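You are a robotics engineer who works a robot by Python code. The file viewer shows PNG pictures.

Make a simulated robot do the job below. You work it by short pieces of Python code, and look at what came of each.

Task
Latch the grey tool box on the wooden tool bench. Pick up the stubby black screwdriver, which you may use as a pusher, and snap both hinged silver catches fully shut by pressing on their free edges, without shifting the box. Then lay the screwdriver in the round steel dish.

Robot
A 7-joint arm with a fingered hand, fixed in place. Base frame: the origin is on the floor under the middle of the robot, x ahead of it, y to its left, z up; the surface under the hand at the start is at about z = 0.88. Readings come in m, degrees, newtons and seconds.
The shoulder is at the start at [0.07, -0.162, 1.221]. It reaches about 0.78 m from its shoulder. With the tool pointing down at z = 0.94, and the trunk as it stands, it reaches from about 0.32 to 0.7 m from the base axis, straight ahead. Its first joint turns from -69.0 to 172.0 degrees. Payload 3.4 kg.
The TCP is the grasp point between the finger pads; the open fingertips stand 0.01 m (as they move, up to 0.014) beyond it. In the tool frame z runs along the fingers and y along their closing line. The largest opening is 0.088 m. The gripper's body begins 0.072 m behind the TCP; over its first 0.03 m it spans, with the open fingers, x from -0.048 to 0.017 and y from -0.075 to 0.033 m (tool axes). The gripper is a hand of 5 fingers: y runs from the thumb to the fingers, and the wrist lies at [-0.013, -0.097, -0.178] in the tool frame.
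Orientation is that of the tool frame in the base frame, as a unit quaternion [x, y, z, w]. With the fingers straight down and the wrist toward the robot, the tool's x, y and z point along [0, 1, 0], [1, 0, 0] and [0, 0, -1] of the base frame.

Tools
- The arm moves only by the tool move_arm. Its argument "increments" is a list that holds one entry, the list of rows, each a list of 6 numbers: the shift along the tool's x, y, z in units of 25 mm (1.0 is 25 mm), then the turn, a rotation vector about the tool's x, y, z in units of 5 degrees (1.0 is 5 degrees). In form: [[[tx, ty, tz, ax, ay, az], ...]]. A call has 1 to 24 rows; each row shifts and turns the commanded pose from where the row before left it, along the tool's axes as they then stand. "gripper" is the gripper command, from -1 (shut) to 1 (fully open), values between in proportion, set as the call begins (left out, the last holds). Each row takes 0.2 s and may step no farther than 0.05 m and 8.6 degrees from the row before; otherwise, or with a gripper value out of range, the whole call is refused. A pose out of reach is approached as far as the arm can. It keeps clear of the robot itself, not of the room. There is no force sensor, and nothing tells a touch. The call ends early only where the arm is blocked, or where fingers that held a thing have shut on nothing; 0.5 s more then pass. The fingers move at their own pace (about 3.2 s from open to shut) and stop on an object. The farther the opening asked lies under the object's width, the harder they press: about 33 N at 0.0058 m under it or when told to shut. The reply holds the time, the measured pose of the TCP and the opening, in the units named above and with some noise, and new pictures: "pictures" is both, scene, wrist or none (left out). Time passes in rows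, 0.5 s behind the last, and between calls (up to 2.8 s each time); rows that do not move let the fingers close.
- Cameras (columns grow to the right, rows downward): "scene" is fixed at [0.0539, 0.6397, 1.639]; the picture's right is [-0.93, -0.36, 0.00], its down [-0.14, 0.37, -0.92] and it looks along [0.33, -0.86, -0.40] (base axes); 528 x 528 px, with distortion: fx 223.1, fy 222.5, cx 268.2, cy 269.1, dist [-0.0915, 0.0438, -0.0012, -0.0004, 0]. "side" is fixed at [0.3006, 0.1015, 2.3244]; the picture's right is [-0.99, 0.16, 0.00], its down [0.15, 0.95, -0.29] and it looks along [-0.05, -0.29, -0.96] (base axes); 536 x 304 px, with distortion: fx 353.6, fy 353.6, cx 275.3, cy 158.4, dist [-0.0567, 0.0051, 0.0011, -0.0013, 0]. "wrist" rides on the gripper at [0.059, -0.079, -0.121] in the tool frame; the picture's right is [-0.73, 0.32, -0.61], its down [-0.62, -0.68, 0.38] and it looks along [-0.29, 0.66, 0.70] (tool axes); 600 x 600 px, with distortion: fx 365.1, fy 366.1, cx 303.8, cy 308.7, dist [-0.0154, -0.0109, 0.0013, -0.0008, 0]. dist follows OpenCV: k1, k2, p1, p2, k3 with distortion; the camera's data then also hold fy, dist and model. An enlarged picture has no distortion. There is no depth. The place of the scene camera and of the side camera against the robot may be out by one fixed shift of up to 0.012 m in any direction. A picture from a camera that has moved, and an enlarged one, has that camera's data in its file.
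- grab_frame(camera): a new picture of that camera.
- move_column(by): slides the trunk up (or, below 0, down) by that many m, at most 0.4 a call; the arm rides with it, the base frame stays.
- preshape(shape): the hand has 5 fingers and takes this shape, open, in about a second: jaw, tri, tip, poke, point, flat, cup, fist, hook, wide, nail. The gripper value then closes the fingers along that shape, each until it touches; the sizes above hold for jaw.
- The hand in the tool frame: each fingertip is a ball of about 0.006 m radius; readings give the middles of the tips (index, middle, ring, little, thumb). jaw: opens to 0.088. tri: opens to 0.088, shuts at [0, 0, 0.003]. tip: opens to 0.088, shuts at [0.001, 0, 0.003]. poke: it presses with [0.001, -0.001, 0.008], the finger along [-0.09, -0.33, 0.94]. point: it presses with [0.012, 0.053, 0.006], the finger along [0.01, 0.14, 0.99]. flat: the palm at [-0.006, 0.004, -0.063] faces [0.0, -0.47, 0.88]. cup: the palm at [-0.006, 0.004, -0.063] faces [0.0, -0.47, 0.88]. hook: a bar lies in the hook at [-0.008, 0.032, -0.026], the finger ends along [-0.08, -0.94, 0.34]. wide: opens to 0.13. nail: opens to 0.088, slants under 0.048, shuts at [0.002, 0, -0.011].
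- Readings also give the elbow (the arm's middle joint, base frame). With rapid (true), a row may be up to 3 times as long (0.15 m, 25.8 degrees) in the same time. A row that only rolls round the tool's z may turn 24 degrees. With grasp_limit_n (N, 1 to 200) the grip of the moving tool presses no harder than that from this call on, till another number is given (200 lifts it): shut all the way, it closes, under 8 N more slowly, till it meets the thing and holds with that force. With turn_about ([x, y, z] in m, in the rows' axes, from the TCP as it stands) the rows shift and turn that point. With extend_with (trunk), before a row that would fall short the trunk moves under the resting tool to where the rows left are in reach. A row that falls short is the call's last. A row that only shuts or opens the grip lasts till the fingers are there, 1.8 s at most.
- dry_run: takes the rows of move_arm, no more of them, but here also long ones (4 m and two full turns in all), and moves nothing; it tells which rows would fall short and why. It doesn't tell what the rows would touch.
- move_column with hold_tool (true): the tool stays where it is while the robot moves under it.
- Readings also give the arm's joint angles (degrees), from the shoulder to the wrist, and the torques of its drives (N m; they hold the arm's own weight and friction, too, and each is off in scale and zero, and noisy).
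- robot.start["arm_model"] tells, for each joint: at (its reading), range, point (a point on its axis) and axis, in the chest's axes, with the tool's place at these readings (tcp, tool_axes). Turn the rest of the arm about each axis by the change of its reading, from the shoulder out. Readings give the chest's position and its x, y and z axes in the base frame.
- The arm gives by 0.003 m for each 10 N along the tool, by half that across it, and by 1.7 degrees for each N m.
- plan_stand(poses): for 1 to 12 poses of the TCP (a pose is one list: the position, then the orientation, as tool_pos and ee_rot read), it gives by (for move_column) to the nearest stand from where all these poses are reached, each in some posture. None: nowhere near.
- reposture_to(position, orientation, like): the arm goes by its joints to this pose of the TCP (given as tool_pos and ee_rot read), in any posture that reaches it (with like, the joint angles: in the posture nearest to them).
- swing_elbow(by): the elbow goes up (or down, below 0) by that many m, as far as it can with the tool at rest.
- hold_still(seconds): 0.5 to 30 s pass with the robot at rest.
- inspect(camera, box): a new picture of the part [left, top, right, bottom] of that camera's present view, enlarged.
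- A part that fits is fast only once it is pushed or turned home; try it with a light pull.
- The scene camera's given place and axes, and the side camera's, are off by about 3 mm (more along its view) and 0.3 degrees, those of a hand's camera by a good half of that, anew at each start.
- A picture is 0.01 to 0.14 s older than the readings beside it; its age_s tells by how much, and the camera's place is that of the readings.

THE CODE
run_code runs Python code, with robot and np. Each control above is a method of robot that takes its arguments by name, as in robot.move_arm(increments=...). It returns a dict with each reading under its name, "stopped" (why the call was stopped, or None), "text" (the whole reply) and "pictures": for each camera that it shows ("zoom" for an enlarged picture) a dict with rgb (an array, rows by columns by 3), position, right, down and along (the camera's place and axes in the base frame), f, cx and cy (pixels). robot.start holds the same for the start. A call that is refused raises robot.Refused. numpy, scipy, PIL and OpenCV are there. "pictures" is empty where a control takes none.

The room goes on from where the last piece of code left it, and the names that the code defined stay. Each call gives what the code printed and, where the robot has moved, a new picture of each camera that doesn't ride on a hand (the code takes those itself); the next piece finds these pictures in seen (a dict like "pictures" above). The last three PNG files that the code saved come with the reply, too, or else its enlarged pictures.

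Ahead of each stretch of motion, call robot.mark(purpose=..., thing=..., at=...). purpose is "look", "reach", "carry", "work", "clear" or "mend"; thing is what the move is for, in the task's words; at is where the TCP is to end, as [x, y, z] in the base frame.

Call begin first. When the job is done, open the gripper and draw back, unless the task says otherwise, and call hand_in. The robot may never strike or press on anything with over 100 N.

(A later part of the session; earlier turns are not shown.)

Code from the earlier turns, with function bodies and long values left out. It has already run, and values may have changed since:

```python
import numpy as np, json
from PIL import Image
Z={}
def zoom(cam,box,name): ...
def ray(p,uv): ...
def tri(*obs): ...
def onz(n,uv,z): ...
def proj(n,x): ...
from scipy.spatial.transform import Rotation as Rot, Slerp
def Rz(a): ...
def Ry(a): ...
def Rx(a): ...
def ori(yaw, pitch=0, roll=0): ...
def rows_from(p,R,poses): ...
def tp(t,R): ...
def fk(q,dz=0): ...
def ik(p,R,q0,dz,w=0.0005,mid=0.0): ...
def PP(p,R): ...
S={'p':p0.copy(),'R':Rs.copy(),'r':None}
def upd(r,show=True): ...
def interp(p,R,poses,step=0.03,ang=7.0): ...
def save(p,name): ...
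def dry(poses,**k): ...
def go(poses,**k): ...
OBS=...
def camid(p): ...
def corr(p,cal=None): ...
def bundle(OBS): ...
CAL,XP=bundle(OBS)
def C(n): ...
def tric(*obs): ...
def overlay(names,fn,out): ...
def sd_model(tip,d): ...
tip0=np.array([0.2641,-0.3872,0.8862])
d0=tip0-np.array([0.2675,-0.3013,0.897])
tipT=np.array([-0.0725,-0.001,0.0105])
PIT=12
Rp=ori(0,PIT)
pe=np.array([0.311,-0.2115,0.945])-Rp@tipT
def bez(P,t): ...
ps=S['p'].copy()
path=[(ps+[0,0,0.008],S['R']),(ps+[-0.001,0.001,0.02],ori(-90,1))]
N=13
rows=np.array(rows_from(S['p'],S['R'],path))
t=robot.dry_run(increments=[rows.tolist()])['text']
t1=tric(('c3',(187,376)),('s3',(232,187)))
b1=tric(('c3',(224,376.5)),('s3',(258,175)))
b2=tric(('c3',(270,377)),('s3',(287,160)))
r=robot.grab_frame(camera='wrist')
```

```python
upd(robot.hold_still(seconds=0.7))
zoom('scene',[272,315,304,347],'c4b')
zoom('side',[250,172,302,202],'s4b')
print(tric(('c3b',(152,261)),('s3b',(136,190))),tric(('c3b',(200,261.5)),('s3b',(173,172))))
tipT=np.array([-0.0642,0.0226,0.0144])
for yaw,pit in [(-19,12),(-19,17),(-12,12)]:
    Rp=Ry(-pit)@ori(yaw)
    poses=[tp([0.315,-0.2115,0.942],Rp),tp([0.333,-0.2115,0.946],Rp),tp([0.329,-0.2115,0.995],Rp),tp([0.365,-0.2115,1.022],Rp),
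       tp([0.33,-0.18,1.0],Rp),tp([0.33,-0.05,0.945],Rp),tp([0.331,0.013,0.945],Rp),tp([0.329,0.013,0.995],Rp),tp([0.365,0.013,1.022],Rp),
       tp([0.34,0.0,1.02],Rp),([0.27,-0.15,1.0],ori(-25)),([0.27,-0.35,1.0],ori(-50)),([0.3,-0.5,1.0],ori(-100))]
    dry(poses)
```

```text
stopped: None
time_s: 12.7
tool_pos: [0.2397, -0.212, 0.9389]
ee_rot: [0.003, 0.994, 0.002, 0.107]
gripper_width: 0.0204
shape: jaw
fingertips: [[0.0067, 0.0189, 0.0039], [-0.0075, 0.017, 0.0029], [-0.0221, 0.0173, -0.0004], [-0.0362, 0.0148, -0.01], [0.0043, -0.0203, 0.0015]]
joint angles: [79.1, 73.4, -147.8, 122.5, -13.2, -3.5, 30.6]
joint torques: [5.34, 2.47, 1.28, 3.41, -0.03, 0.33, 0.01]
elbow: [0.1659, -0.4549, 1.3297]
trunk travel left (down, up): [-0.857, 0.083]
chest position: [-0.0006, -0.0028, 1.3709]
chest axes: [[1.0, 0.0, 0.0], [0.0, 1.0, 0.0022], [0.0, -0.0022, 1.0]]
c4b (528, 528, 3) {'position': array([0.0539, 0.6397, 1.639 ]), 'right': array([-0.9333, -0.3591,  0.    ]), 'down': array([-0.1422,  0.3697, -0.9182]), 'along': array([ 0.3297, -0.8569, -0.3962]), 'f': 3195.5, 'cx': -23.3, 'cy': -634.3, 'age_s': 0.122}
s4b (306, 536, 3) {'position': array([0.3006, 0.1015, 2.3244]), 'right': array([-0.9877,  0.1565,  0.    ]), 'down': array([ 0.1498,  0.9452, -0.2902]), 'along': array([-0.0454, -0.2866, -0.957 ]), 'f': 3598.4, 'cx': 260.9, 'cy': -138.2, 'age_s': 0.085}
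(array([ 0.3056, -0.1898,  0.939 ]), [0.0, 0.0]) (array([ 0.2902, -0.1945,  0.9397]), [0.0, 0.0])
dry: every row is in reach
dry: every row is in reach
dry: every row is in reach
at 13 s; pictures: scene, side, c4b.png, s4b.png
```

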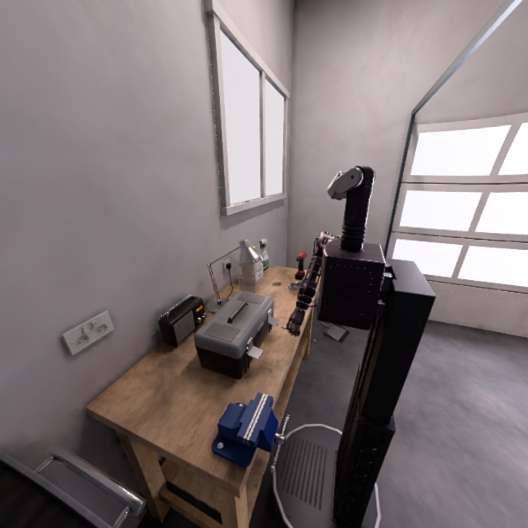

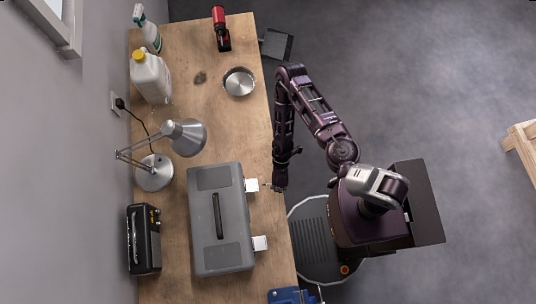

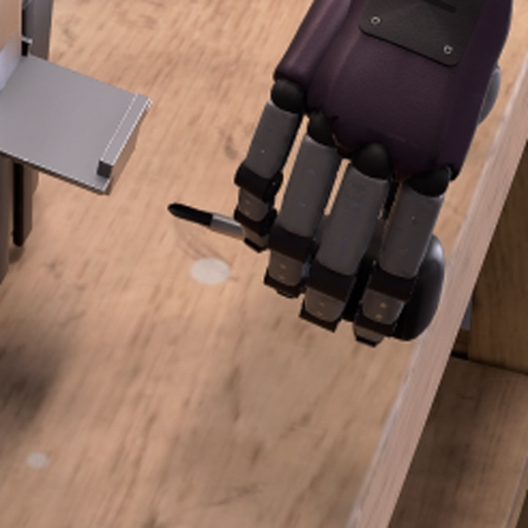

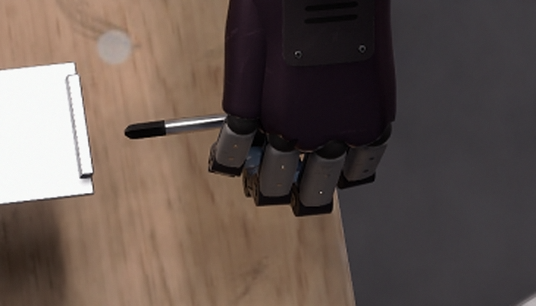

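```python
print(tric(('c4b',(167,208)),('s4b',(124,133))),tric(('c4b',(212,220)),('s4b',(165,128))))
def watch(n,dt=0.5,cbox=[272,315,304,347],sbox=[250,172,302,202],out='watch'):
    ims=[]
    for i in range(n):
        r=upd(robot.hold_still(seconds=dt),False);print(r['time_s'],r['gripper_width'],r['fingertips'])
        a=robot.inspect(camera='scene',box=cbox)['pictures']['zoom'];b=robot.inspect(camera='side',box=sbox)['pictures']['zoom']
        Z['cw']=a;Z['sw']=b
        ims.append(np.vstack([np.asarray(a['rgb'])[:400],np.asarray(b['rgb'])[:,:528]]))
    Image.fromarray(np.hstack(ims).astype('uint8')).save(out+'.png')
watch(3)
```

```text
(array([ 0.3072, -0.2118,  0.9443]), [0.0003, 0.0003]) (array([ 0.291 , -0.2113,  0.9442]), [0.0003, 0.0003])
13.2 0.0204 [[0.006, 0.0198, 0.0048], [-0.0087, 0.0168, 0.0032], [-0.0218, 0.0165, -0.0011], [-0.0362, 0.0148, -0.01], [0.0043, -0.0203, 0.0015]]
13.7 0.0199 [[0.0103, 0.0179, 0.003], [-0.008, 0.0181, 0.0031], [-0.0229, 0.019, 0.0001], [-0.0362, 0.0148, -0.01], [0.0011, -0.021, 0.0019]]
14.2 0.0217 [[-0.0002, 0.0185, 0.0032], [-0.0084, 0.0178, 0.0031], [-0.0225, 0.0135, -0.0003], [-0.0362, 0.0148, -0.01], [0.0026, -0.0207, 0.0015]]
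at 14 s; pictures: scene, side, watch.png
```

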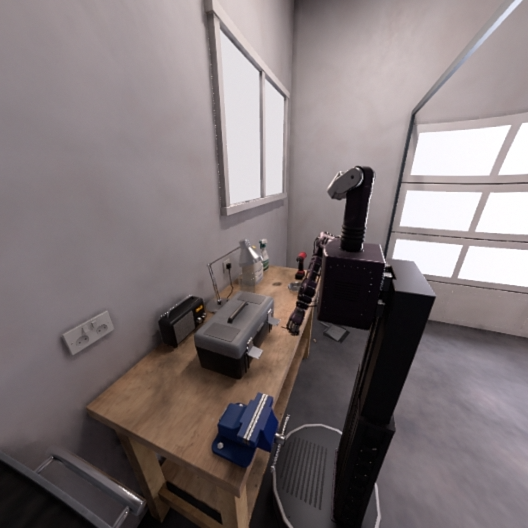

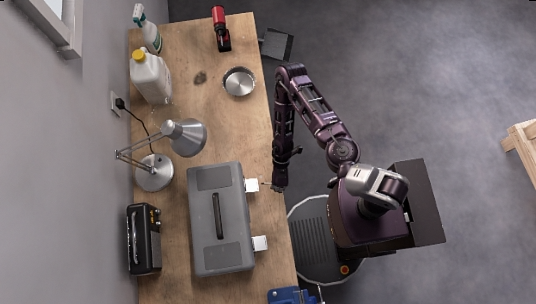

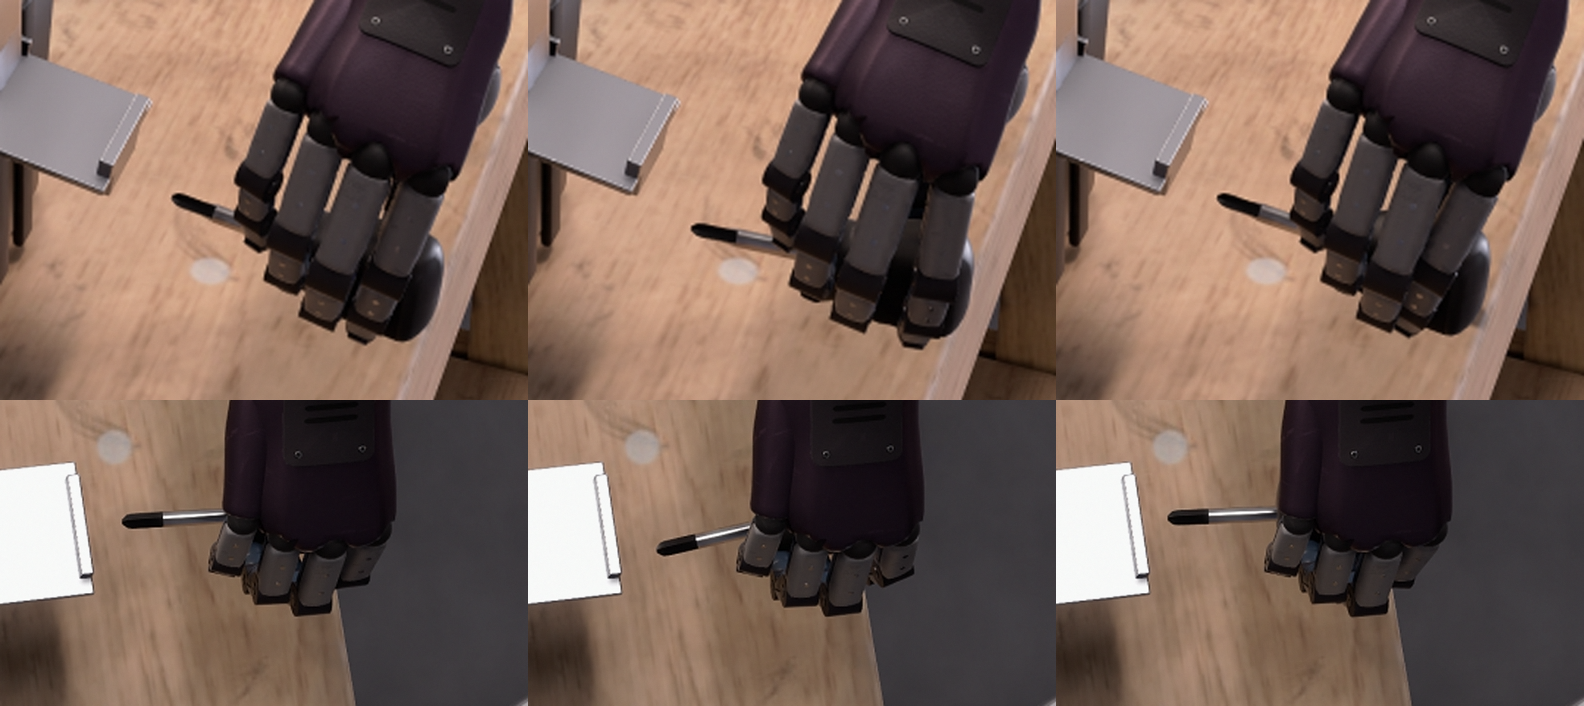

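```python
Rp=ori(0,12)
pe=np.array([0.254,-0.2125,0.9385])
robot.mark(purpose='reach',thing='right silver catch, with the screwdriver tip',at=[float(x) for x in pe])
path=interp(S['p'],S['R'],[(pe,Rp,0.005)])
r=go(path,gripper=-1,grasp_limit_n=14)
watch(3)
```

```text
stopped: None
time_s: 15.5
tool_pos: [0.2554, -0.2113, 0.94]
ee_rot: [-0.003, 0.995, -0.002, 0.102]
gripper_width: 0.0243
shape: jaw
fingertips: [[0.0027, 0.0184, 0.0034], [-0.0081, 0.0195, 0.0025], [-0.0232, 0.0168, -0.0003], [-0.0362, 0.0148, -0.01], [-0.0018, -0.0222, 0.0025]]
joint angles: [80.2, 71.9, -146.7, 121.0, 29.2, -3.0, -9.5]
joint torques: [5.94, 1.14, 1.61, 2.88, 0.02, 0.59, -0.03]
elbow: [0.1738, -0.45, 1.3309]
joints allow a turn about the tool's z of: [0.0, 0.0]
trunk travel left (down, up): [-0.857, 0.083]
chest position: [-0.0008, -0.0029, 1.3709]
chest axes: [[1.0, 0.0, 0.0001], [0.0, 1.0, 0.0024], [-0.0001, -0.0024, 1.0]]
rows 3 err mm [1.4 1.2 1.5] deg [ 0.19  0.29 -0.37]
16.0 0.0251 [[0.004, 0.0197, 0.0031], [-0.0084, 0.0192, 0.0032], [-0.0232, 0.0168, -0.0003], [-0.0362, 0.0148, -0.01], [-0.0013, -0.0213, 0.0012]]
16.5 0.0251 [[0.004, 0.0197, 0.0031], [-0.0084, 0.0192, 0.0032], [-0.0232, 0.0168, -0.0003], [-0.0362, 0.0148, -0.01], [-0.0013, -0.0213, 0.0012]]
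17.0 0.0251 [[0.004, 0.0197, 0.0031], [-0.0084, 0.0192, 0.0032], [-0.0232, 0.0168, -0.0003], [-0.0362, 0.0148, -0.01], [-0.0013, -0.0213, 0.0012]]
at 17 s; pictures: scene, side, watch.png
```

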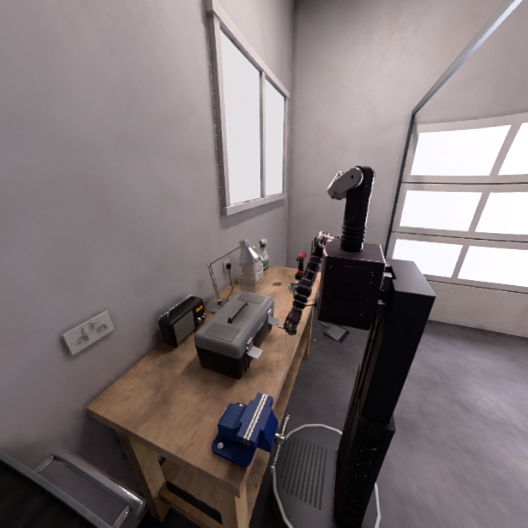

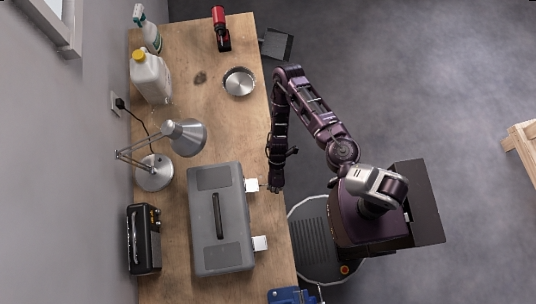

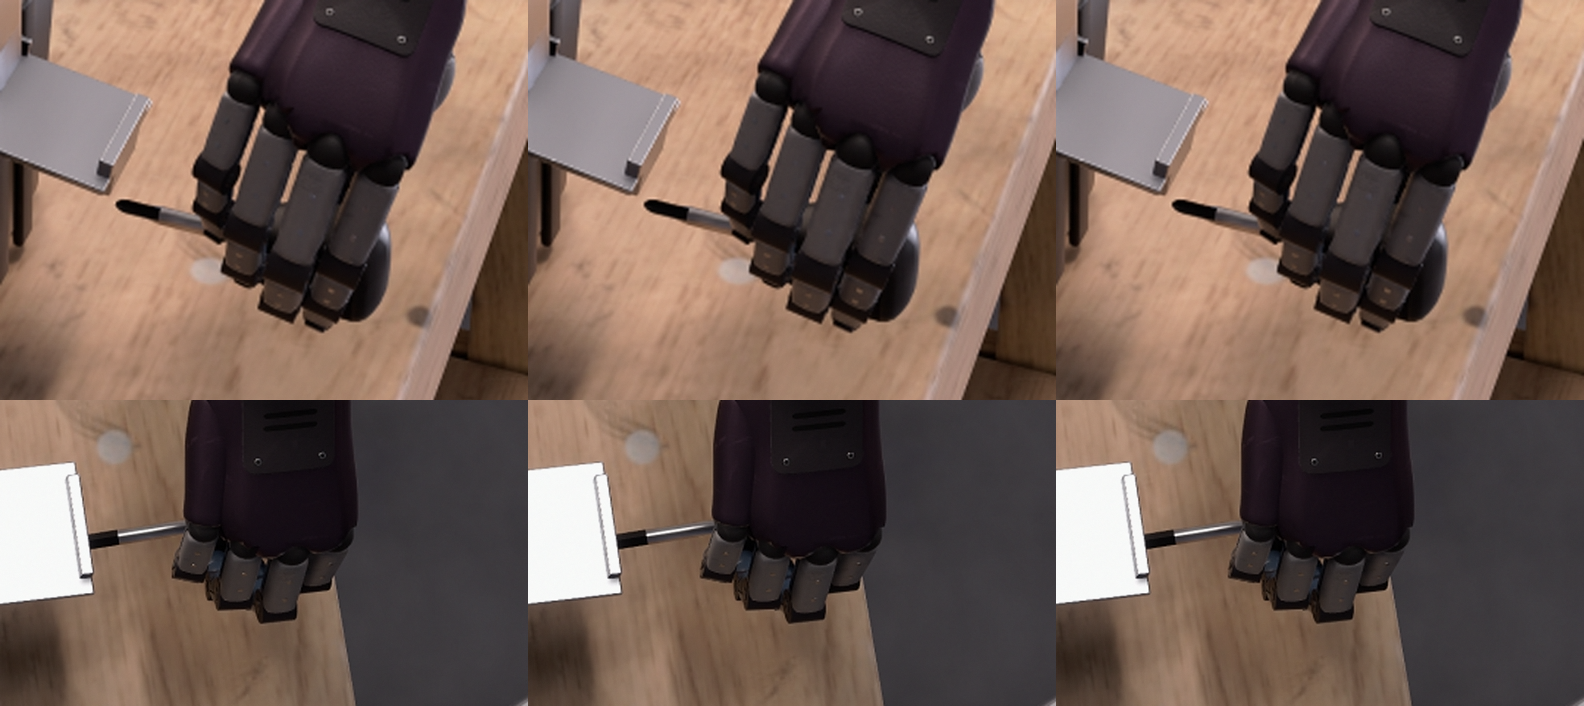

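```python
b=tric(('cw',(160,214)),('sw',(118,138)));print(b)
def plane(n,a,b):
    o,d1=ray(C(n),a);o,d2=ray(C(n),b);nn=np.cross(d1,d2);return nn/np.linalg.norm(nn)
d=np.cross(plane('cw',(115,204),(200,223)),plane('sw',(92,141.5),(180,128)));d/=np.linalg.norm(d);d*=np.sign(d[0]);print(d)
tip=b[0]+d*0.0161;print(tip,proj(C('cw'),tip))
tipT=S['R'].T@(tip-S['p']);dT=S['R'].T@d;print(tipT,dT)
r=robot.grab_frame(camera='wrist');save(r['pictures']['wrist'],'w4')
zoom('wrist',[350,420,530,600],'w4_c')
```

```text
(array([ 0.3096, -0.2108,  0.9418]), [0.0, 0.0])
[ 0.99969993 -0.00435946 -0.02410498]
[ 0.32569517 -0.21087019  0.94141191] [115.20926157 204.42012277]
[-0.06904149 -0.00026738  0.01276187] [-0.97397121 -0.00980658  0.22645954]
w4_c (600, 600, 3) {'position': array([ 0.1729, -0.2909,  1.047 ]), 'right': array([0.5865, 0.3291, 0.74  ]), 'down': array([ 0.6908, -0.6802, -0.2451]), 'along': array([ 0.4226,  0.655 , -0.6263]), 'f': 1169.8, 'cx': -147.6, 'cy': -356.0, 'age_s': 0.043}
at 17 s; pictures: w4.png, w4_c.png
```

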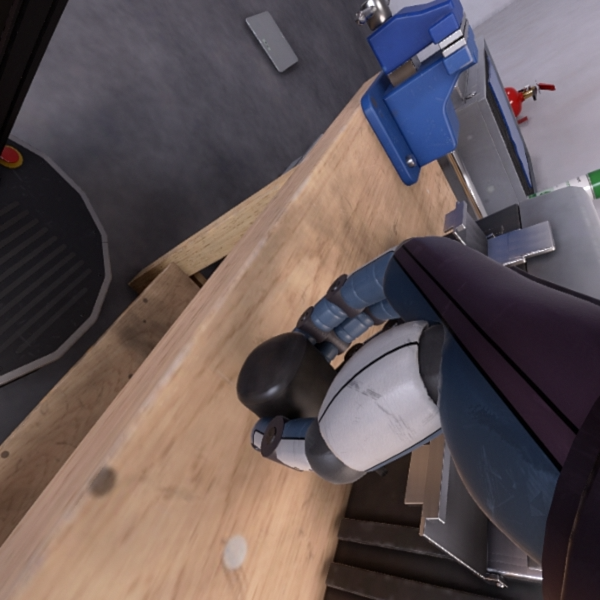

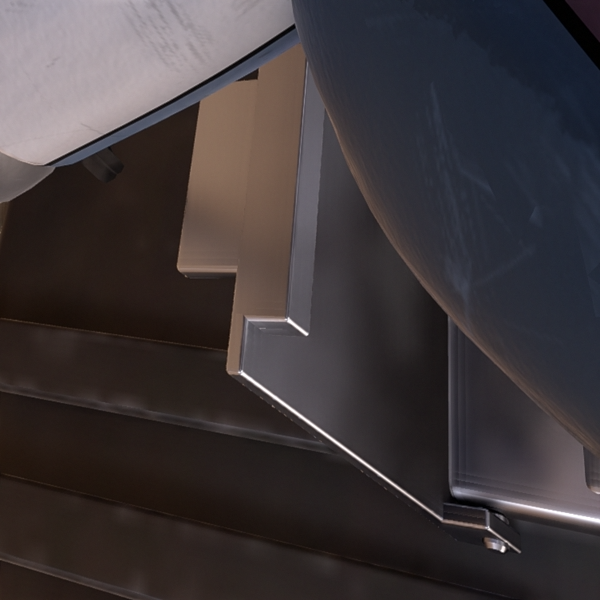

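```python
for n,uv in dict(c2_free_far=(240,372),c2_lip_far=(288,319),c2_lip_far_in=(308,334),c2_tab_far=(178,269),c2_hinge_far=(443,519),c2_pin_far=(496,549),c2_ear_far=(520,551)).items():
    print(n,proj(C('w4_c'),XP[n]).round(0),uv);OBS[n].append(('w4_c',uv))
OBS['spot'].append(('w4',(235,552)));OBS['spot_d'].append(('w4',(103,480)))
CAL,XP=bundle(OBS)
print((CAL*1000).round(1))
for n in XP: print(n,XP[n].round(4))
b=tric(('cw',(160,214)),('sw',(118,138)));tip=b[0]+d*0.0161;print(tip,tric(('cw',(115,204)),('w4_c',(116,175))))
```

```text
c2_free_far [222. 326.] (240, 372)
c2_lip_far [270. 276.] (288, 319)
c2_lip_far_in [290. 291.] (308, 334)
c2_tab_far [163. 228.] (178, 269)
c2_hinge_far [425. 479.] (443, 519)
c2_pin_far [476. 503.] (496, 549)
c2_ear_far [503. 512.] (520, 551)
cost 13.542264381801363
[[ 0.  -1.3 -1.2 -0.2  0.1  0.8]
 [-3.1 -1.5 -2.1 -1.  -2.1 -2.9]
 [ 0.4 -3.5  1.9 -1.2 -3.5 -1.4]]
c2_free_far [ 0.3262 -0.2368  0.9676]
c2_free_near [ 0.3256 -0.1843  0.9675]
c2_hinge_far [ 0.3709 -0.2369  0.976 ]
c2_hinge_near [ 0.3712 -0.1844  0.9751]
c2_lip_far [ 0.3252 -0.2304  0.9736]
c2_lip_far_in [ 0.3293 -0.2304  0.9744]
c2_lip_near_in [ 0.3291 -0.191   0.9743]
c2_tab_far [ 0.3276 -0.2247  0.9563]
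c2_tab_near [ 0.3276 -0.197   0.9559]
c2_pin_far [ 0.3747 -0.2377  0.9814]
c2_ear_far [ 0.3778 -0.237   0.9836]
c2_keeper_far [ 0.374  -0.2291  1.0266]
c2_keeper_near [ 0.3737 -0.1914  1.026 ]
c2_keeperlow_far [ 0.3721 -0.2295  0.9939]
rib [ 0.3757 -0.229   0.8868]
spot [ 0.3102 -0.2624  0.8793]
spot_d [ 0.2333 -0.2655  0.8791]
spot3 [ 0.336  -0.1488  0.8794]
spot2 [ 0.2361 -0.6902  0.879 ]
tip [ 0.2687 -0.3864  0.8862]
dish [ 0.3451 -0.7018  0.8914]
c1_free_near [0.3255 0.04   0.9663]
c1_free_far [ 0.3259 -0.0125  0.9668]
c1_hinge_near [0.3711 0.0399 0.974 ]
c1_hinge_far [ 0.371  -0.0126  0.9743]
[ 0.32989517 -0.21017019  0.94171191] (array([ 0.3302, -0.2103,  0.9418]), [0.0002, 0.0002])
at 17 s; pictures: none, as the robot has not moved
```

```python
tip=np.array([0.3300,-0.2102,0.9417]);tipT=S['R'].T@(tip-S['p']);print(tipT)
H2=np.array([0.3747,-0.2106,0.9812]);H1=np.array([0.3746,0.0137,0.9802])
def cp(H,th,u,n,y=0):
    t=np.radians(th);return H+u*np.array([-np.sin(t),0,np.cos(t)])+n*np.array([-np.cos(t),0,-np.sin(t)])+[0,y,0]
def catch_model(H,th):
    pl=[cp(H,th,u,0.0047,y) for u,y in [(0.0047,-.0262),(0.0502,-.0262),(0.0502,.0262),(0.0047,.0262)]]
    tb=[cp(H,th,0.0505,n,y) for n,y in [(0.0068,-.0138),(0.016,-.0138),(0.016,.0138),(0.0068,.0138)]]
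    return [(pl,(0,255,0)),(tb,(255,255,0))]
Rp=ori(0,13)
path=[tp([0.3325,H2[1],0.948],Rp),tp([0.3345,H2[1],0.956],Rp)]+[tp(cp(H2,th,0.0415,0.008),Rp) for th in (100,86,72,59,47,37,29,24)]
for p,R in path: print((p+R@tipT).round(4))
dry(path)
robot.mark(purpose='work',thing='right silver catch',at=[float(x) for x in tp(cp(H2,0,0.0425,0.0068),Rp)[0]])
r=go(path,pictures='wrist');Z['w5']=r['pictures']['wrist']
zoom('wrist',[260,420,440,600],'w5_c')
zoom('scene',[260,298,296,334],'c5')
zoom('side',[226,168,278,198],'s5')
```

```text
[-0.07331943  0.00037753  0.01335098]
[ 0.3325 -0.2106  0.948 ]
[ 0.3345 -0.2106  0.956 ]
[ 0.3352 -0.2106  0.9661]
[ 0.3327 -0.2106  0.9761]
[ 0.3328 -0.2106  0.9864]
[ 0.335  -0.2106  0.9957]
[ 0.3389 -0.2106  1.0037]
[ 0.3433 -0.2106  1.0095]
[ 0.3476 -0.2106  1.0136]
[ 0.3505 -0.2106  1.0159]
dry: every row is in reach
stopped: None
time_s: 19.5
tool_pos: [0.2743, -0.2106, 1.0127]
ee_rot: [0.002, 0.994, 0.002, 0.11]
gripper_width: 0.0246
shape: jaw
fingertips: [[0.0045, 0.0198, 0.0037], [-0.0075, 0.0198, 0.0045], [-0.0234, 0.0121, 0.0001], [-0.0362, 0.0148, -0.01], [0.0006, -0.0214, 0.0034]]
joint angles: [91.3, 84.7, -139.5, 130.9, 83.4, -20.3, -60.8]
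joint torques: [5.91, -1.03, 2.51, 2.3, -0.15, 0.81, -0.08]
elbow: [0.1188, -0.4662, 1.3484]
joints allow a turn about the tool's z of: [10.0, -150.0]
trunk travel left (down, up): [-0.857, 0.083]
chest position: [-0.0012, -0.0028, 1.3706]
chest axes: [[1.0, 0.0, 0.0004], [0.0, 1.0, 0.0023], [-0.0004, -0.0023, 1.0]]
rows 10 err mm [-1.8  0.4  0.3] deg [-0.2   0.37  0.25]
w5_c (600, 600, 3) {'position': array([ 0.1906, -0.2896,  1.1175]), 'right': array([0.5763, 0.3155, 0.7538]), 'down': array([ 0.6894, -0.6831, -0.2411]), 'along': array([ 0.4388,  0.6587, -0.6112]), 'f': 1188.7, 'cx': 145.6, 'cy': -361.7, 'age_s': 0.045}
c5 (528, 528, 3) {'position': array([0.0539, 0.6397, 1.639 ]), 'right': array([-0.9333, -0.3591,  0.    ]), 'down': array([-0.1422,  0.3697, -0.9182]), 'along': array([ 0.3297, -0.8569, -0.3962]), 'f': 3195.5, 'cx': 122.2, 'cy': -414.8, 'age_s': 0.073}
s5 (306, 536, 3) {'position': array([0.3006, 0.1015, 2.3244]), 'right': array([-0.9877,  0.1565,  0.    ]), 'down': array([ 0.1498,  0.9452, -0.2902]), 'along': array([-0.0454, -0.2866, -0.957 ]), 'f': 3608.7, 'cx': 505.7, 'cy': -98.0, 'age_s': 0.103}
at 20 s; pictures: scene, side, w5_c.png, c5.png, s5.png
```

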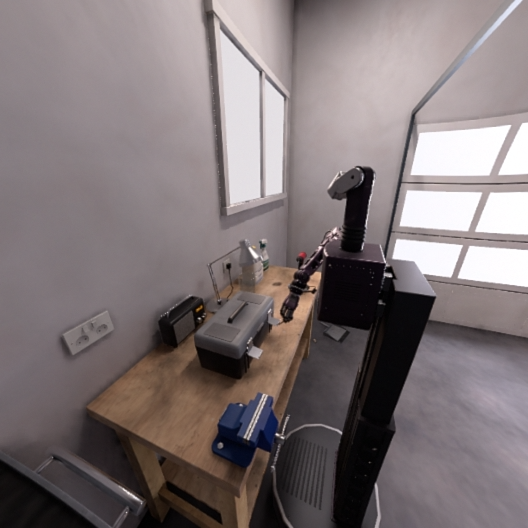

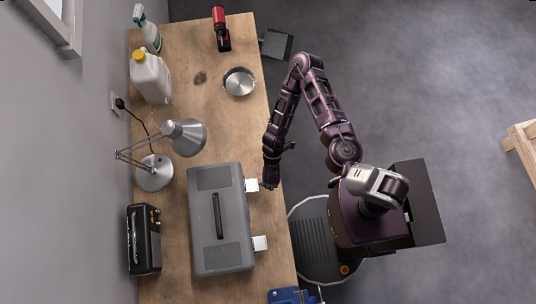

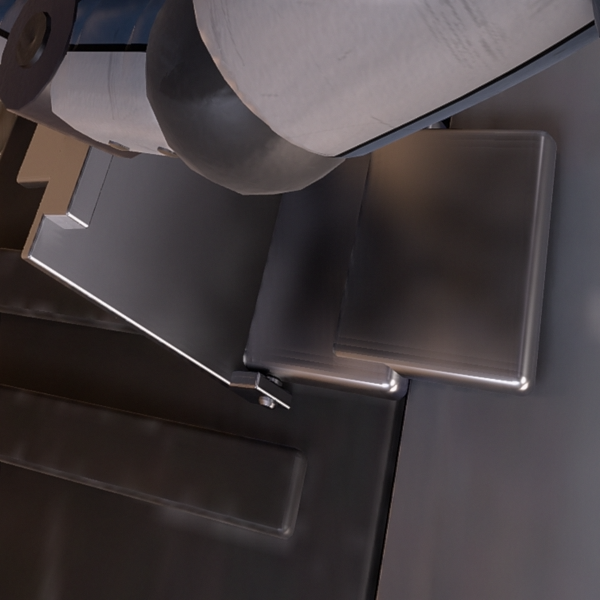

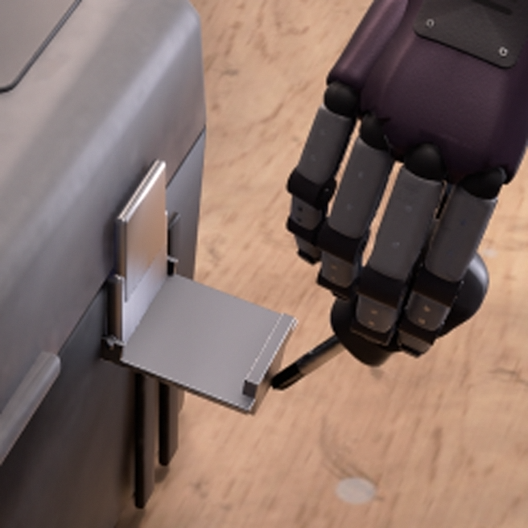

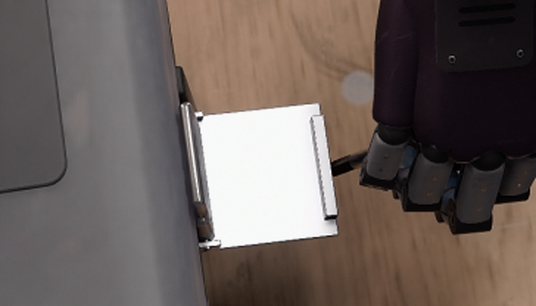

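```python
b=tric(('c5',(300,370)),('s5',(364,159)));print('band',b)
b2=tric(('c5',(274,385)),('s5',(333,169)));print('near tip',b2)
for x in (b[0],b2[0]): print(S['R'].T@(x-S['p']))
overlay(['w5_c','c5'],lambda:catch_model(H2,100),'ov')
zoom('wrist',[215,295,415,495],'w5_sd')
zoom('scene',[255,215,395,355],'c5_arm')
def orb(psi,pit,rho): return Rz(psi)@Ry(-pit)@Rx(rho)@ori(-180)
for psi,pit,rho in [(-15,10,45),(-15,10,60),(-15,10,75),(-25,10,60),(0,20,45)]:
    R=orb(psi,pit,rho);print('---',psi,pit,rho,'cam',(R@[0.059,-0.079,-0.121]).round(3),'wrist',(R@[-0.013,-0.097,-0.178]).round(3))
    q=np.array([80,75,-140,122,70,-30,140.])
    for p in ([0.31,-0.21,0.932],[0.305,-0.21,0.99],[0.332,-0.21,1.02],[0.30,-0.1,0.96],[0.31,0.014,0.932],[0.305,0.014,0.99],[0.332,0.014,1.02]):
        q,e,ea,pts=ik(np.array(p),R,q,0.15,mid=0.01);print(p,q.round(0),round(e,4),round(ea,1),pts[3].round(2))
```

```text
band (array([ 0.3142, -0.2111,  0.9679]), [0.0024, 0.0024])
near tip (array([ 0.3252, -0.2119,  0.958 ]), [0.0008, 0.0008])
[-0.02914135 -0.00055673  0.05243826]
[-0.03771409 -0.00136154  0.06450103]
w5_sd (600, 600, 3) {'position': array([ 0.1906, -0.2896,  1.1175]), 'right': array([0.5763, 0.3155, 0.7538]), 'down': array([ 0.6894, -0.6831, -0.2411]), 'along': array([ 0.4388,  0.6587, -0.6112]), 'f': 1089.5, 'cx': 265.9, 'cy': 41.8, 'age_s': 0.045}
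c5_arm (528, 528, 3) {'position': array([0.0539, 0.6397, 1.639 ]), 'right': array([-0.9333, -0.3591,  0.    ]), 'down': array([-0.1422,  0.3697, -0.9182]), 'along': array([ 0.3297, -0.8569, -0.3962]), 'f': 810.3, 'cx': 49.2, 'cy': 202.7, 'age_s': 0.073}
--- -15 10 45 cam [ 0.025 -0.037  0.15 ] wrist [-0.06  -0.043  0.189]
[0.31, -0.21, 0.932] [  4.  67. -52. 124.  34. -59. 162.] 0.0 0.0 [ 0.1  -0.44  1.23]
[0.305, -0.21, 0.99] [ -2.  71. -39. 134.  40. -67. 162.] 0.0 0.0 [ 0.09 -0.45  1.25]
[0.332, -0.21, 1.02] [ 16.  74. -50. 135.  48. -68. 164.] 0.0 0.0 [ 0.12 -0.45  1.27]
[0.3, -0.1, 0.96] [ 11.  51. -59. 133.  25. -81. 172.] 0.0023 1.3 [ 0.13 -0.38  1.16]
[0.31, 0.014, 0.932] [ 14.  30. -65. 119.  17. -81. 172.] 0.0113 6.2 [ 0.15 -0.3   1.1 ]
[0.305, 0.014, 0.99] [ 16.  36. -64. 129.  23. -81. 172.] 0.0215 12.1 [ 0.16 -0.32  1.12]
[0.332, 0.014, 1.02] [ 27.  38. -65. 129.  35. -81. 172.] 0.0244 13.6 [ 0.2  -0.33  1.15]
--- -15 10 60 cam [ 0.018 -0.072  0.137] wrist [-0.069 -0.091  0.168]
[0.31, -0.21, 0.932] [  0.  72. -51. 117.  47. -34. 150.] 0.0 0.0 [ 0.09 -0.45  1.25]
[0.305, -0.21, 0.99] [-24.  72. -18. 128.  53. -46. 145.] 0.0 0.0 [ 0.05 -0.45  1.26]
[0.332, -0.21, 1.02] [-17.  73. -17. 129.  60. -51. 144.] 0.0 0.0 [ 0.07 -0.45  1.27]
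[0.3, -0.1, 0.96] [-12.  46. -31. 130.  32. -66. 150.] 0.0 0.0 [ 0.04 -0.37  1.15]
[0.31, 0.014, 0.932] [ -7.  22. -40. 121.  15. -76. 149.] 0.0 0.0 [ 0.06 -0.26  1.08]
[0.305, 0.014, 0.99] [ 11.  34. -59. 132.  21. -81. 172.] 0.001 0.6 [ 0.13 -0.32  1.11]
[0.332, 0.014, 1.02] [ 18.  36. -58. 133.  29. -81. 172.] 0.0047 2.6 [ 0.16 -0.32  1.12]
--- -15 10 75 cam [ 0.013 -0.103  0.116] wrist [-0.074 -0.132  0.135]
[0.31, -0.21, 0.932] [  63.   71. -133.  106.   63.    7.  147.] 0.0 0.0 [ 0.17 -0.45  1.3 ]
[0.305, -0.21, 0.99] [ 33.  83. -90. 118.  92. -11. 113.] 0.0 0.0 [ 0.1  -0.47  1.32]
[0.332, -0.21, 1.02] [ 25.  85. -73. 119.  93. -19. 116.] 0.0 0.0 [ 0.1  -0.47  1.32]
[0.3, -0.1, 0.96] [-18.  50. -27. 123.  50. -44. 135.] 0.0 0.0 [ 0.03 -0.39  1.17]
[0.31, 0.014, 0.932] [-14.  24. -31. 117.  31. -57. 134.] 0.0 0.0 [ 0.02 -0.27  1.08]
[0.305, 0.014, 0.99] [-11.  28. -34. 129.  29. -66. 145.] 0.0 0.0 [ 0.04 -0.29  1.09]
[0.332, 0.014, 1.02] [ -0.  33. -39. 131.  33. -69. 153.] 0.0 0.0 [ 0.09 -0.31  1.1 ]
--- -25 10 60 cam [ 0.005 -0.074  0.137] wrist [-0.083 -0.078  0.168]
[0.31, -0.21, 0.932] [-24.  57. -18. 120.  42. -47. 147.] 0.0 0.0 [ 0.02 -0.42  1.2 ]
[0.305, -0.21, 0.99] [-33.  56.  -3. 131.  47. -59. 146.] 0.0 0.0 [-0.   -0.42  1.21]
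[0.332, -0.21, 1.02] [-24.  63.  -6. 132.  51. -60. 152.] 0.0 0.0 [ 0.04 -0.44  1.23]
[0.3, -0.1, 0.96] [-19.  37. -24. 132.  24. -72. 153.] 0.0 0.0 [ 0.01 -0.34  1.12]
[0.31, 0.014, 0.932] [-18.   8. -28. 122.   4. -78. 142.] 0.0 0.0 [-0.   -0.19  1.07]
[0.305, 0.014, 0.99] [ -1.  29. -50. 133.  11. -81. 172.] 0.0058 3.3 [ 0.08 -0.29  1.09]
[0.332, 0.014, 1.02] [  6.  31. -49. 133.  19. -81. 172.] 0.0109 6.1 [ 0.11 -0.3   1.1 ]
--- 0 20 45 cam [ 0.007 -0.03   0.153] wrist [-0.079 -0.057  0.178]
[0.31, -0.21, 0.932] [ -5.  68. -46. 123.  25. -49. 149.] 0.0 0.0 [ 0.08 -0.44  1.23]
[0.305, -0.21, 0.99] [-20.  69. -23. 134.  32. -58. 144.] 0.0 0.0 [ 0.05 -0.45  1.25]
[0.332, -0.21, 1.02] [ -8.  72. -27. 135.  40. -61. 144.] 0.0 0.0 [ 0.08 -0.45  1.26]
[0.3, -0.1, 0.96] [ -5.  46. -43. 134.  15. -77. 147.] 0.0 0.0 [ 0.07 -0.37  1.14]
[0.31, 0.014, 0.932] [ 24.  33. -81. 121.  10. -81. 172.] 0.0016 0.9 [ 0.19 -0.3   1.12]
[0.305, 0.014, 0.99] [ 28.  38. -80. 132.  16. -81. 172.] 0.0112 6.3 [ 0.2  -0.33  1.14]
[0.332, 0.014, 1.02] [ 38.  39. -80. 132.  26. -81. 172.] 0.013 7.2 [ 0.23 -0.33  1.17]
at 20 s; pictures: ov.png, w5_sd.png, c5_arm.png
```

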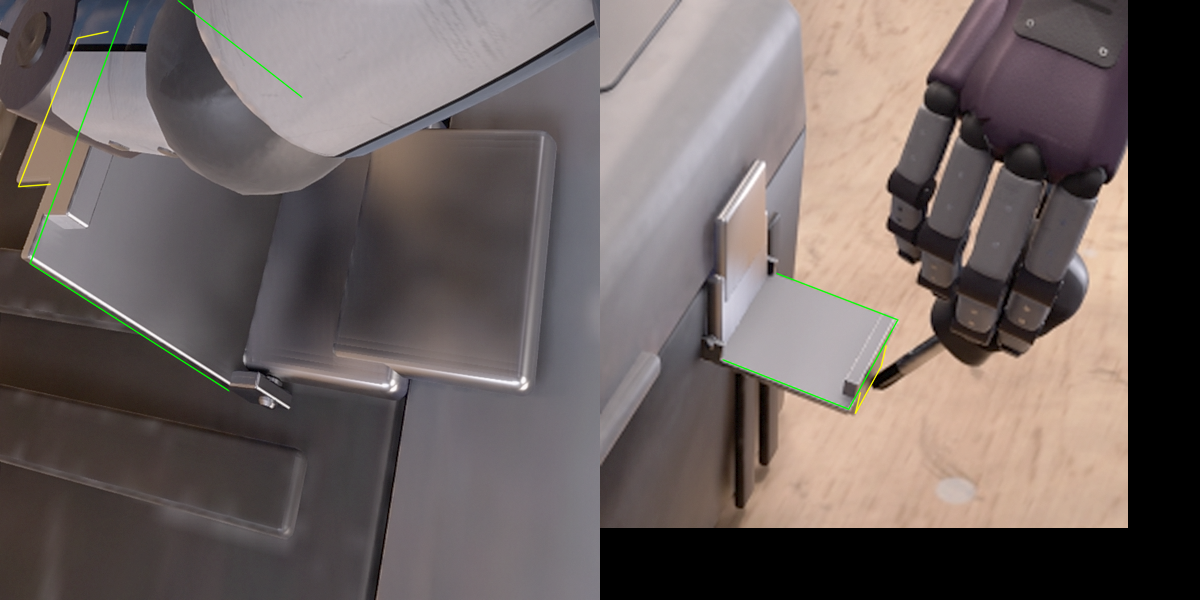

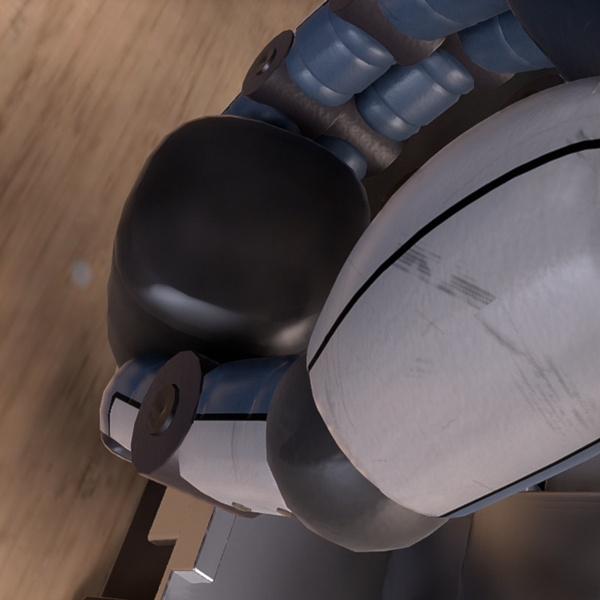

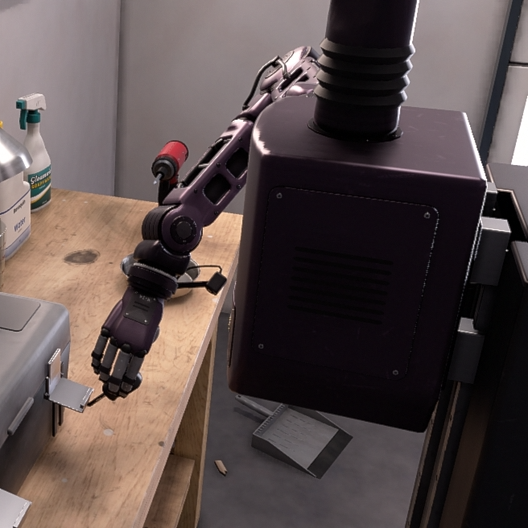

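```python
t0=XP['tip'];dd=d0/np.linalg.norm(d0)
def sr(n,uv,t0=t0,dd=dd):
    o,d=ray(C(n),uv)
    A=np.array([d,dd]).T;ls=np.linalg.lstsq(A,t0-o,rcond=None)[0]
    return round(ls[1]*1000,1),round(np.linalg.norm(o+d*ls[0]-(t0-dd*ls[1]))*1000,1)
print('w_sd upper',[sr('w_sd',uv) for uv in [(405,283),(365,260),(335,213),(305,185),(280,166),(243,141),(222,139),(192,152),(160,172),(135,190),(115,211),(95,238),(83,270),(88,298),(130,330),(190,362),(255,376),(285,405)]])
print('s_sd2',[sr('s_sd2',uv) for uv in [(228,151),(232,166),(227,188),(226,205),(227,225),(229,243),(240,260),(270,268),(300,258),(313,237),(311,215),(307,192),(296,165),(295,148)]])
pg2=np.array([0.2657,-0.3147,0.8968]);Rg2=Rot.from_quat([0.722,0.692,-0.003,0.0]).as_matrix()
def on_tool_x(n,uv,x,p=pg2,R=Rg2):
    o,d=ray(C(n),uv);o=R.T@(o-p);d=R.T@d;return (o+d*(x-o[0])/d[0]).round(4)
for nm,a,b in [('idxPIP',(158,266),(233,42)),('thumbIP',(316,323),(158,390))]:
    x,e=tric(('c2_sd',a),('w2_sd',b));print(nm,(Rg2.T@(x-pg2)).round(4),e)
print('idx PIP',on_tool_x('c2_sd',(158,266),0.02),'idx DIP',on_tool_x('c2_sd',(171,312),0.019),'mid PIP',on_tool_x('c2_sd',(143,233),0.002),'thumb IP',on_tool_x('c2_sd',(316,323),0.011),'idx MCP',on_tool_x('c2_sd',(180,178),0.015))
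for nm,a,b in [('idxPIP',(158,266),(327,278)),('idxDIP',(171,312),(293,309)),('thumbIP',(316,323),(268,425))]:
    x,e=tric(('c2_sd',a),('w2',b));print(nm,(Rg2.T@(x-pg2)).round(4),e)
```

```text
w_sd upper [(np.float64(45.3), np.float64(14.6)), (np.float64(54.4), np.float64(13.8)), (np.float64(65.2), np.float64(17.5)), (np.float64(73.2), np.float64(18.4)), (np.float64(79.2), np.float64(18.5)), (np.float64(87.6), np.float64(18.3)), (np.float64(90.7), np.float64(16.5)), (np.float64(92.9), np.float64(11.8)), (np.float64(94.4), np.float64(6.0)), (np.float64(95.3), np.float64(1.2)), (np.float64(95.1), np.float64(3.4)), (np.float64(94.2), np.float64(8.7)), (np.float64(91.7), np.float64(14.0)), (np.float64(87.5), np.float64(17.2)), (np.float64(78.0), np.float64(17.7)), (np.float64(65.9), np.float64(16.7)), (np.float64(55.0), np.float64(12.8)), (np.float64(47.0), np.float64(14.1))]
s_sd2 [(np.float64(44.4), np.float64(14.2)), (np.float64(51.4), np.float64(13.3)), (np.float64(61.1), np.float64(16.3)), (np.float64(68.7), np.float64(17.5)), (np.float64(77.6), np.float64(18.0)), (np.float64(85.7), np.float64(18.0)), (np.float64(93.8), np.float64(14.3)), (np.float64(98.8), np.float64(2.4)), (np.float64(95.9), np.float64(10.3)), (np.float64(87.4), np.float64(16.6)), (np.float64(77.5), np.float64(16.9)), (np.float64(67.0), np.float64(16.4)), (np.float64(54.3), np.float64(13.2)), (np.float64(46.5), np.float64(13.6))]
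idxPIP [ 0.0166  0.0279 -0.0178] [0.0087, 0.0087]
thumbIP [ 0.0089 -0.026  -0.0125] [0.0001, 0.0001]
idx PIP [ 0.02    0.0314 -0.0288] idx DIP [ 0.019   0.0261 -0.0091] mid PIP [ 0.002   0.0433 -0.0279] thumb IP [ 0.011  -0.0264 -0.0143] idx MCP [ 0.015   0.0259 -0.0657]
idxPIP [ 0.0189  0.0319 -0.0283] [0.0004, 0.0004]
idxDIP [ 0.0178  0.0262 -0.0079] [0.0003, 0.0003]
thumbIP [ 0.0089 -0.0259 -0.0127] [0.0, 0.0]
at 20 s; pictures: none, as the robot has not moved
```

```python
piv=np.array([-0.002,-0.001,0.004])
def pv(x,R): return (np.array(x)-R@piv,R)
def test(yawS,psi,pit,rho,show=True):
    dirh=Rz(yawS)@[1,0,0];pf=np.array([0.29,-0.315,0.8952]);tb=pf+dirh*0.0715;tb[2]=0.881
    arc=lambda e: tb+0.072*(-dirh*np.cos(np.radians(e))+np.array([0,0,np.sin(np.radians(e))]))
    R=orb(psi,pit,rho)
    poses=[(S['p']+[-0.006,0,0],S['R']),pv(arc(47)+[0,0,0.015],ori(yawS,10)),pv(arc(47),ori(yawS,10)),pv(pf,ori(yawS,-15)),pv(pf+[0,0,0.04],ori(yawS,-15)),
       ([0.285,-0.23,0.935],R),([0.31,-0.21,0.932],R),([0.305,-0.21,0.99],R),([0.332,-0.21,1.025],R),([0.295,-0.19,1.01],R),([0.28,-0.1,0.96],R),([0.285,-0.01,0.932],R),([0.31,0.014,0.932],R),([0.305,0.014,0.99],R),([0.332,0.014,1.025],R),([0.30,0.0,1.025],R),([0.28,-0.25,1.0],R)]
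    print(yawS,psi,pit,rho,end=' ');dry(poses)
for yawS in (-60,-90):
    for psi,pit,rho in [(-8,10,65),(-8,10,75),(-8,10,85)]: test(yawS,psi,pit,rho)
```

```text
-60 -8 10 65 dry: every row is in reach
-60 -8 10 75 dry: would fall short: row 8, 9, 10 (row 8: joint 3, 7 at its end (1 is at the shoulder); short by 0.038 m and 0.0 degrees; another posture of the arm reaches the last pose; with extend_with the robot looks for a place from which the rows are in reach)
-60 -8 10 85 dry: would fall short: row 8, 9, 10 (row 8: joint 3, 7 at its end (1 is at the shoulder); short by 0.04 m and 0.0 degrees; another posture of the arm reaches the last pose; with extend_with the robot looks for a place from which the rows are in reach)
-90 -8 10 65 dry: every row is in reach
-90 -8 10 75 dry: every row is in reach
-90 -8 10 85 dry: every row is in reach
at 20 s; pictures: scene, side
```

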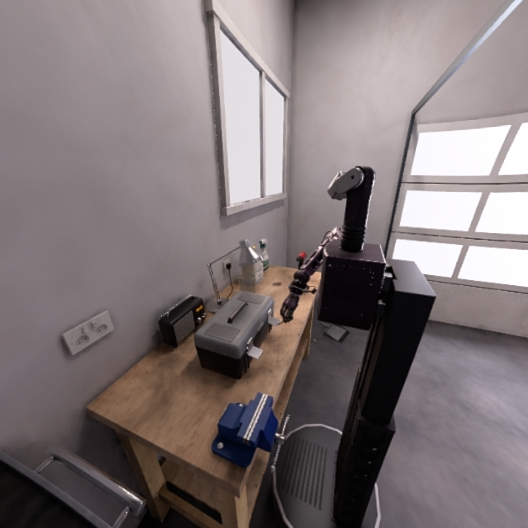

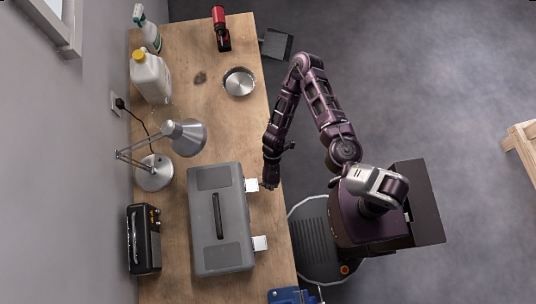

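```python
yawS=-90
dirh=Rz(yawS)@[1,0,0];pf=np.array([0.29,-0.315,0.8958]);tb=pf+dirh*0.0708;tb[2]=0.881
arc=lambda e: tb+0.072*(-dirh*np.cos(np.radians(e))+np.array([0,0,np.sin(np.radians(e))]))
p1=S['p']+[-0.006,-0.002,0];p2=pv(arc(47)+[0,0,0.003],ori(yawS,10))[0]
path=[(p1,ori(-2,13))]
N=12
for k in range(1,N+1):
    t=k/N;s=0.8*t+0.2*(3*t*t-2*t**3)
    path.append((bez([p1,[0.26,-0.25,1.005],p2+[-0.004,0.008,0.03],p2],s),ori(-2-88*s,13-3*s)))
for k,e in enumerate((45,40,34,28,22,17,13.5)):
    path.append(pv(arc(e),ori(yawS,10-25*(k+1)/7.5)))
path.append(pv(pf,ori(yawS,-15)))
tT=np.array([-0.0385,-0.001,0.066])
for p,R in path[:14]: print(p.round(3),(p+R@tT).round(3))
rows=np.array(rows_from(S['p'],S['R'],path));print(len(rows),np.linalg.norm(rows[:,3:],axis=1).max()*5)
t=robot.dry_run(increments=[rows.tolist()])['text'];print(t)
if t.startswith('every'):
    robot.mark(purpose='mend',thing='stubby black screwdriver',at=[float(x) for x in path[-1][0]])
    r=go(path,pictures='wrist');save(r['pictures']['wrist'],'w6')
    zoom('scene',[272,303,308,339],'c6')
    zoom('side',[226,135,298,177],'s6')
```

```text
[ 0.268 -0.213  1.013] [ 0.321 -0.215  0.957]
[ 0.267 -0.221  1.011] [ 0.319 -0.23   0.955]
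[ 0.267 -0.231  1.008] [ 0.317 -0.246  0.952]
[ 0.267 -0.243  1.003] [ 0.315 -0.264  0.947]
[ 0.269 -0.257  0.998] [ 0.313 -0.283  0.942]
[ 0.272 -0.271  0.992] [ 0.312 -0.303  0.935]
[ 0.275 -0.284  0.985] [ 0.31  -0.322  0.928]
[ 0.279 -0.297  0.977] [ 0.307 -0.339  0.92 ]
[ 0.282 -0.309  0.969] [ 0.305 -0.354  0.912]
[ 0.285 -0.319  0.961] [ 0.302 -0.366  0.904]
[ 0.288 -0.326  0.954] [ 0.298 -0.375  0.896]
[ 0.29  -0.331  0.947] [ 0.294 -0.381  0.889]
[ 0.291 -0.334  0.94 ] [ 0.29  -0.383  0.882]
[ 0.291 -0.332  0.936] [ 0.29  -0.378  0.875]
21 8.050962919012969
every row is in reach
fingertips at the last pose, as now bent (base frame): [[0.312, -0.31, 0.897], [0.312, -0.321, 0.893], [0.304, -0.337, 0.893], [0.307, -0.352, 0.9], [0.271, -0.314, 0.896]]
stopped: None
time_s: 24.1
tool_pos: [0.2924, -0.3148, 0.9003]
ee_rot: [0.699, 0.704, 0.091, -0.088]
gripper_width: 0.0237
shape: jaw
fingertips: [[0.0035, 0.0195, 0.0036], [-0.0096, 0.0184, 0.0027], [-0.023, 0.0149, -0.0001], [-0.0362, 0.0148, -0.01], [0.0004, -0.0218, 0.0026]]
joint angles: [43.8, 79.3, -114.4, 106.6, -51.8, -24.1, 148.6]
joint torques: [2.42, 8.99, 0.77, 1.05, -0.1, 0.02, 0.02]
elbow: [0.1179, -0.4591, 1.3035]
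joints allow a turn about the tool's z of: [120.0, -10.0]
trunk travel left (down, up): [-0.857, 0.083]
chest position: [-0.0011, -0.0026, 1.3707]
chest axes: [[1.0, 0.0, 0.0003], [0.0, 1.0, 0.0021], [-0.0003, -0.0021, 1.0]]
rows 21 err mm [ 1.4 -0.7  0.1] deg [-0.19 -0.46 -0.43]
c6 (528, 528, 3) {'position': array([0.0539, 0.6397, 1.639 ]), 'right': array([-0.9333, -0.3591,  0.    ]), 'down': array([-0.1422,  0.3697, -0.9182]), 'along': array([ 0.3297, -0.8569, -0.3962]), 'f': 3187.7, 'cx': -50.8, 'cy': -487.0, 'age_s': 0.068}
s6 (306, 536, 3) {'position': array([0.3006, 0.1015, 2.3244]), 'right': array([-0.9877,  0.1565,  0.    ]), 'down': array([ 0.1498,  0.9452, -0.2902]), 'along': array([-0.0454, -0.2866, -0.957 ]), 'f': 2576.6, 'cx': 364.7, 'cy': 170.7, 'age_s': 0.099}
at 24 s; pictures: scene, side, w6.png, c6.png, s6.png
```

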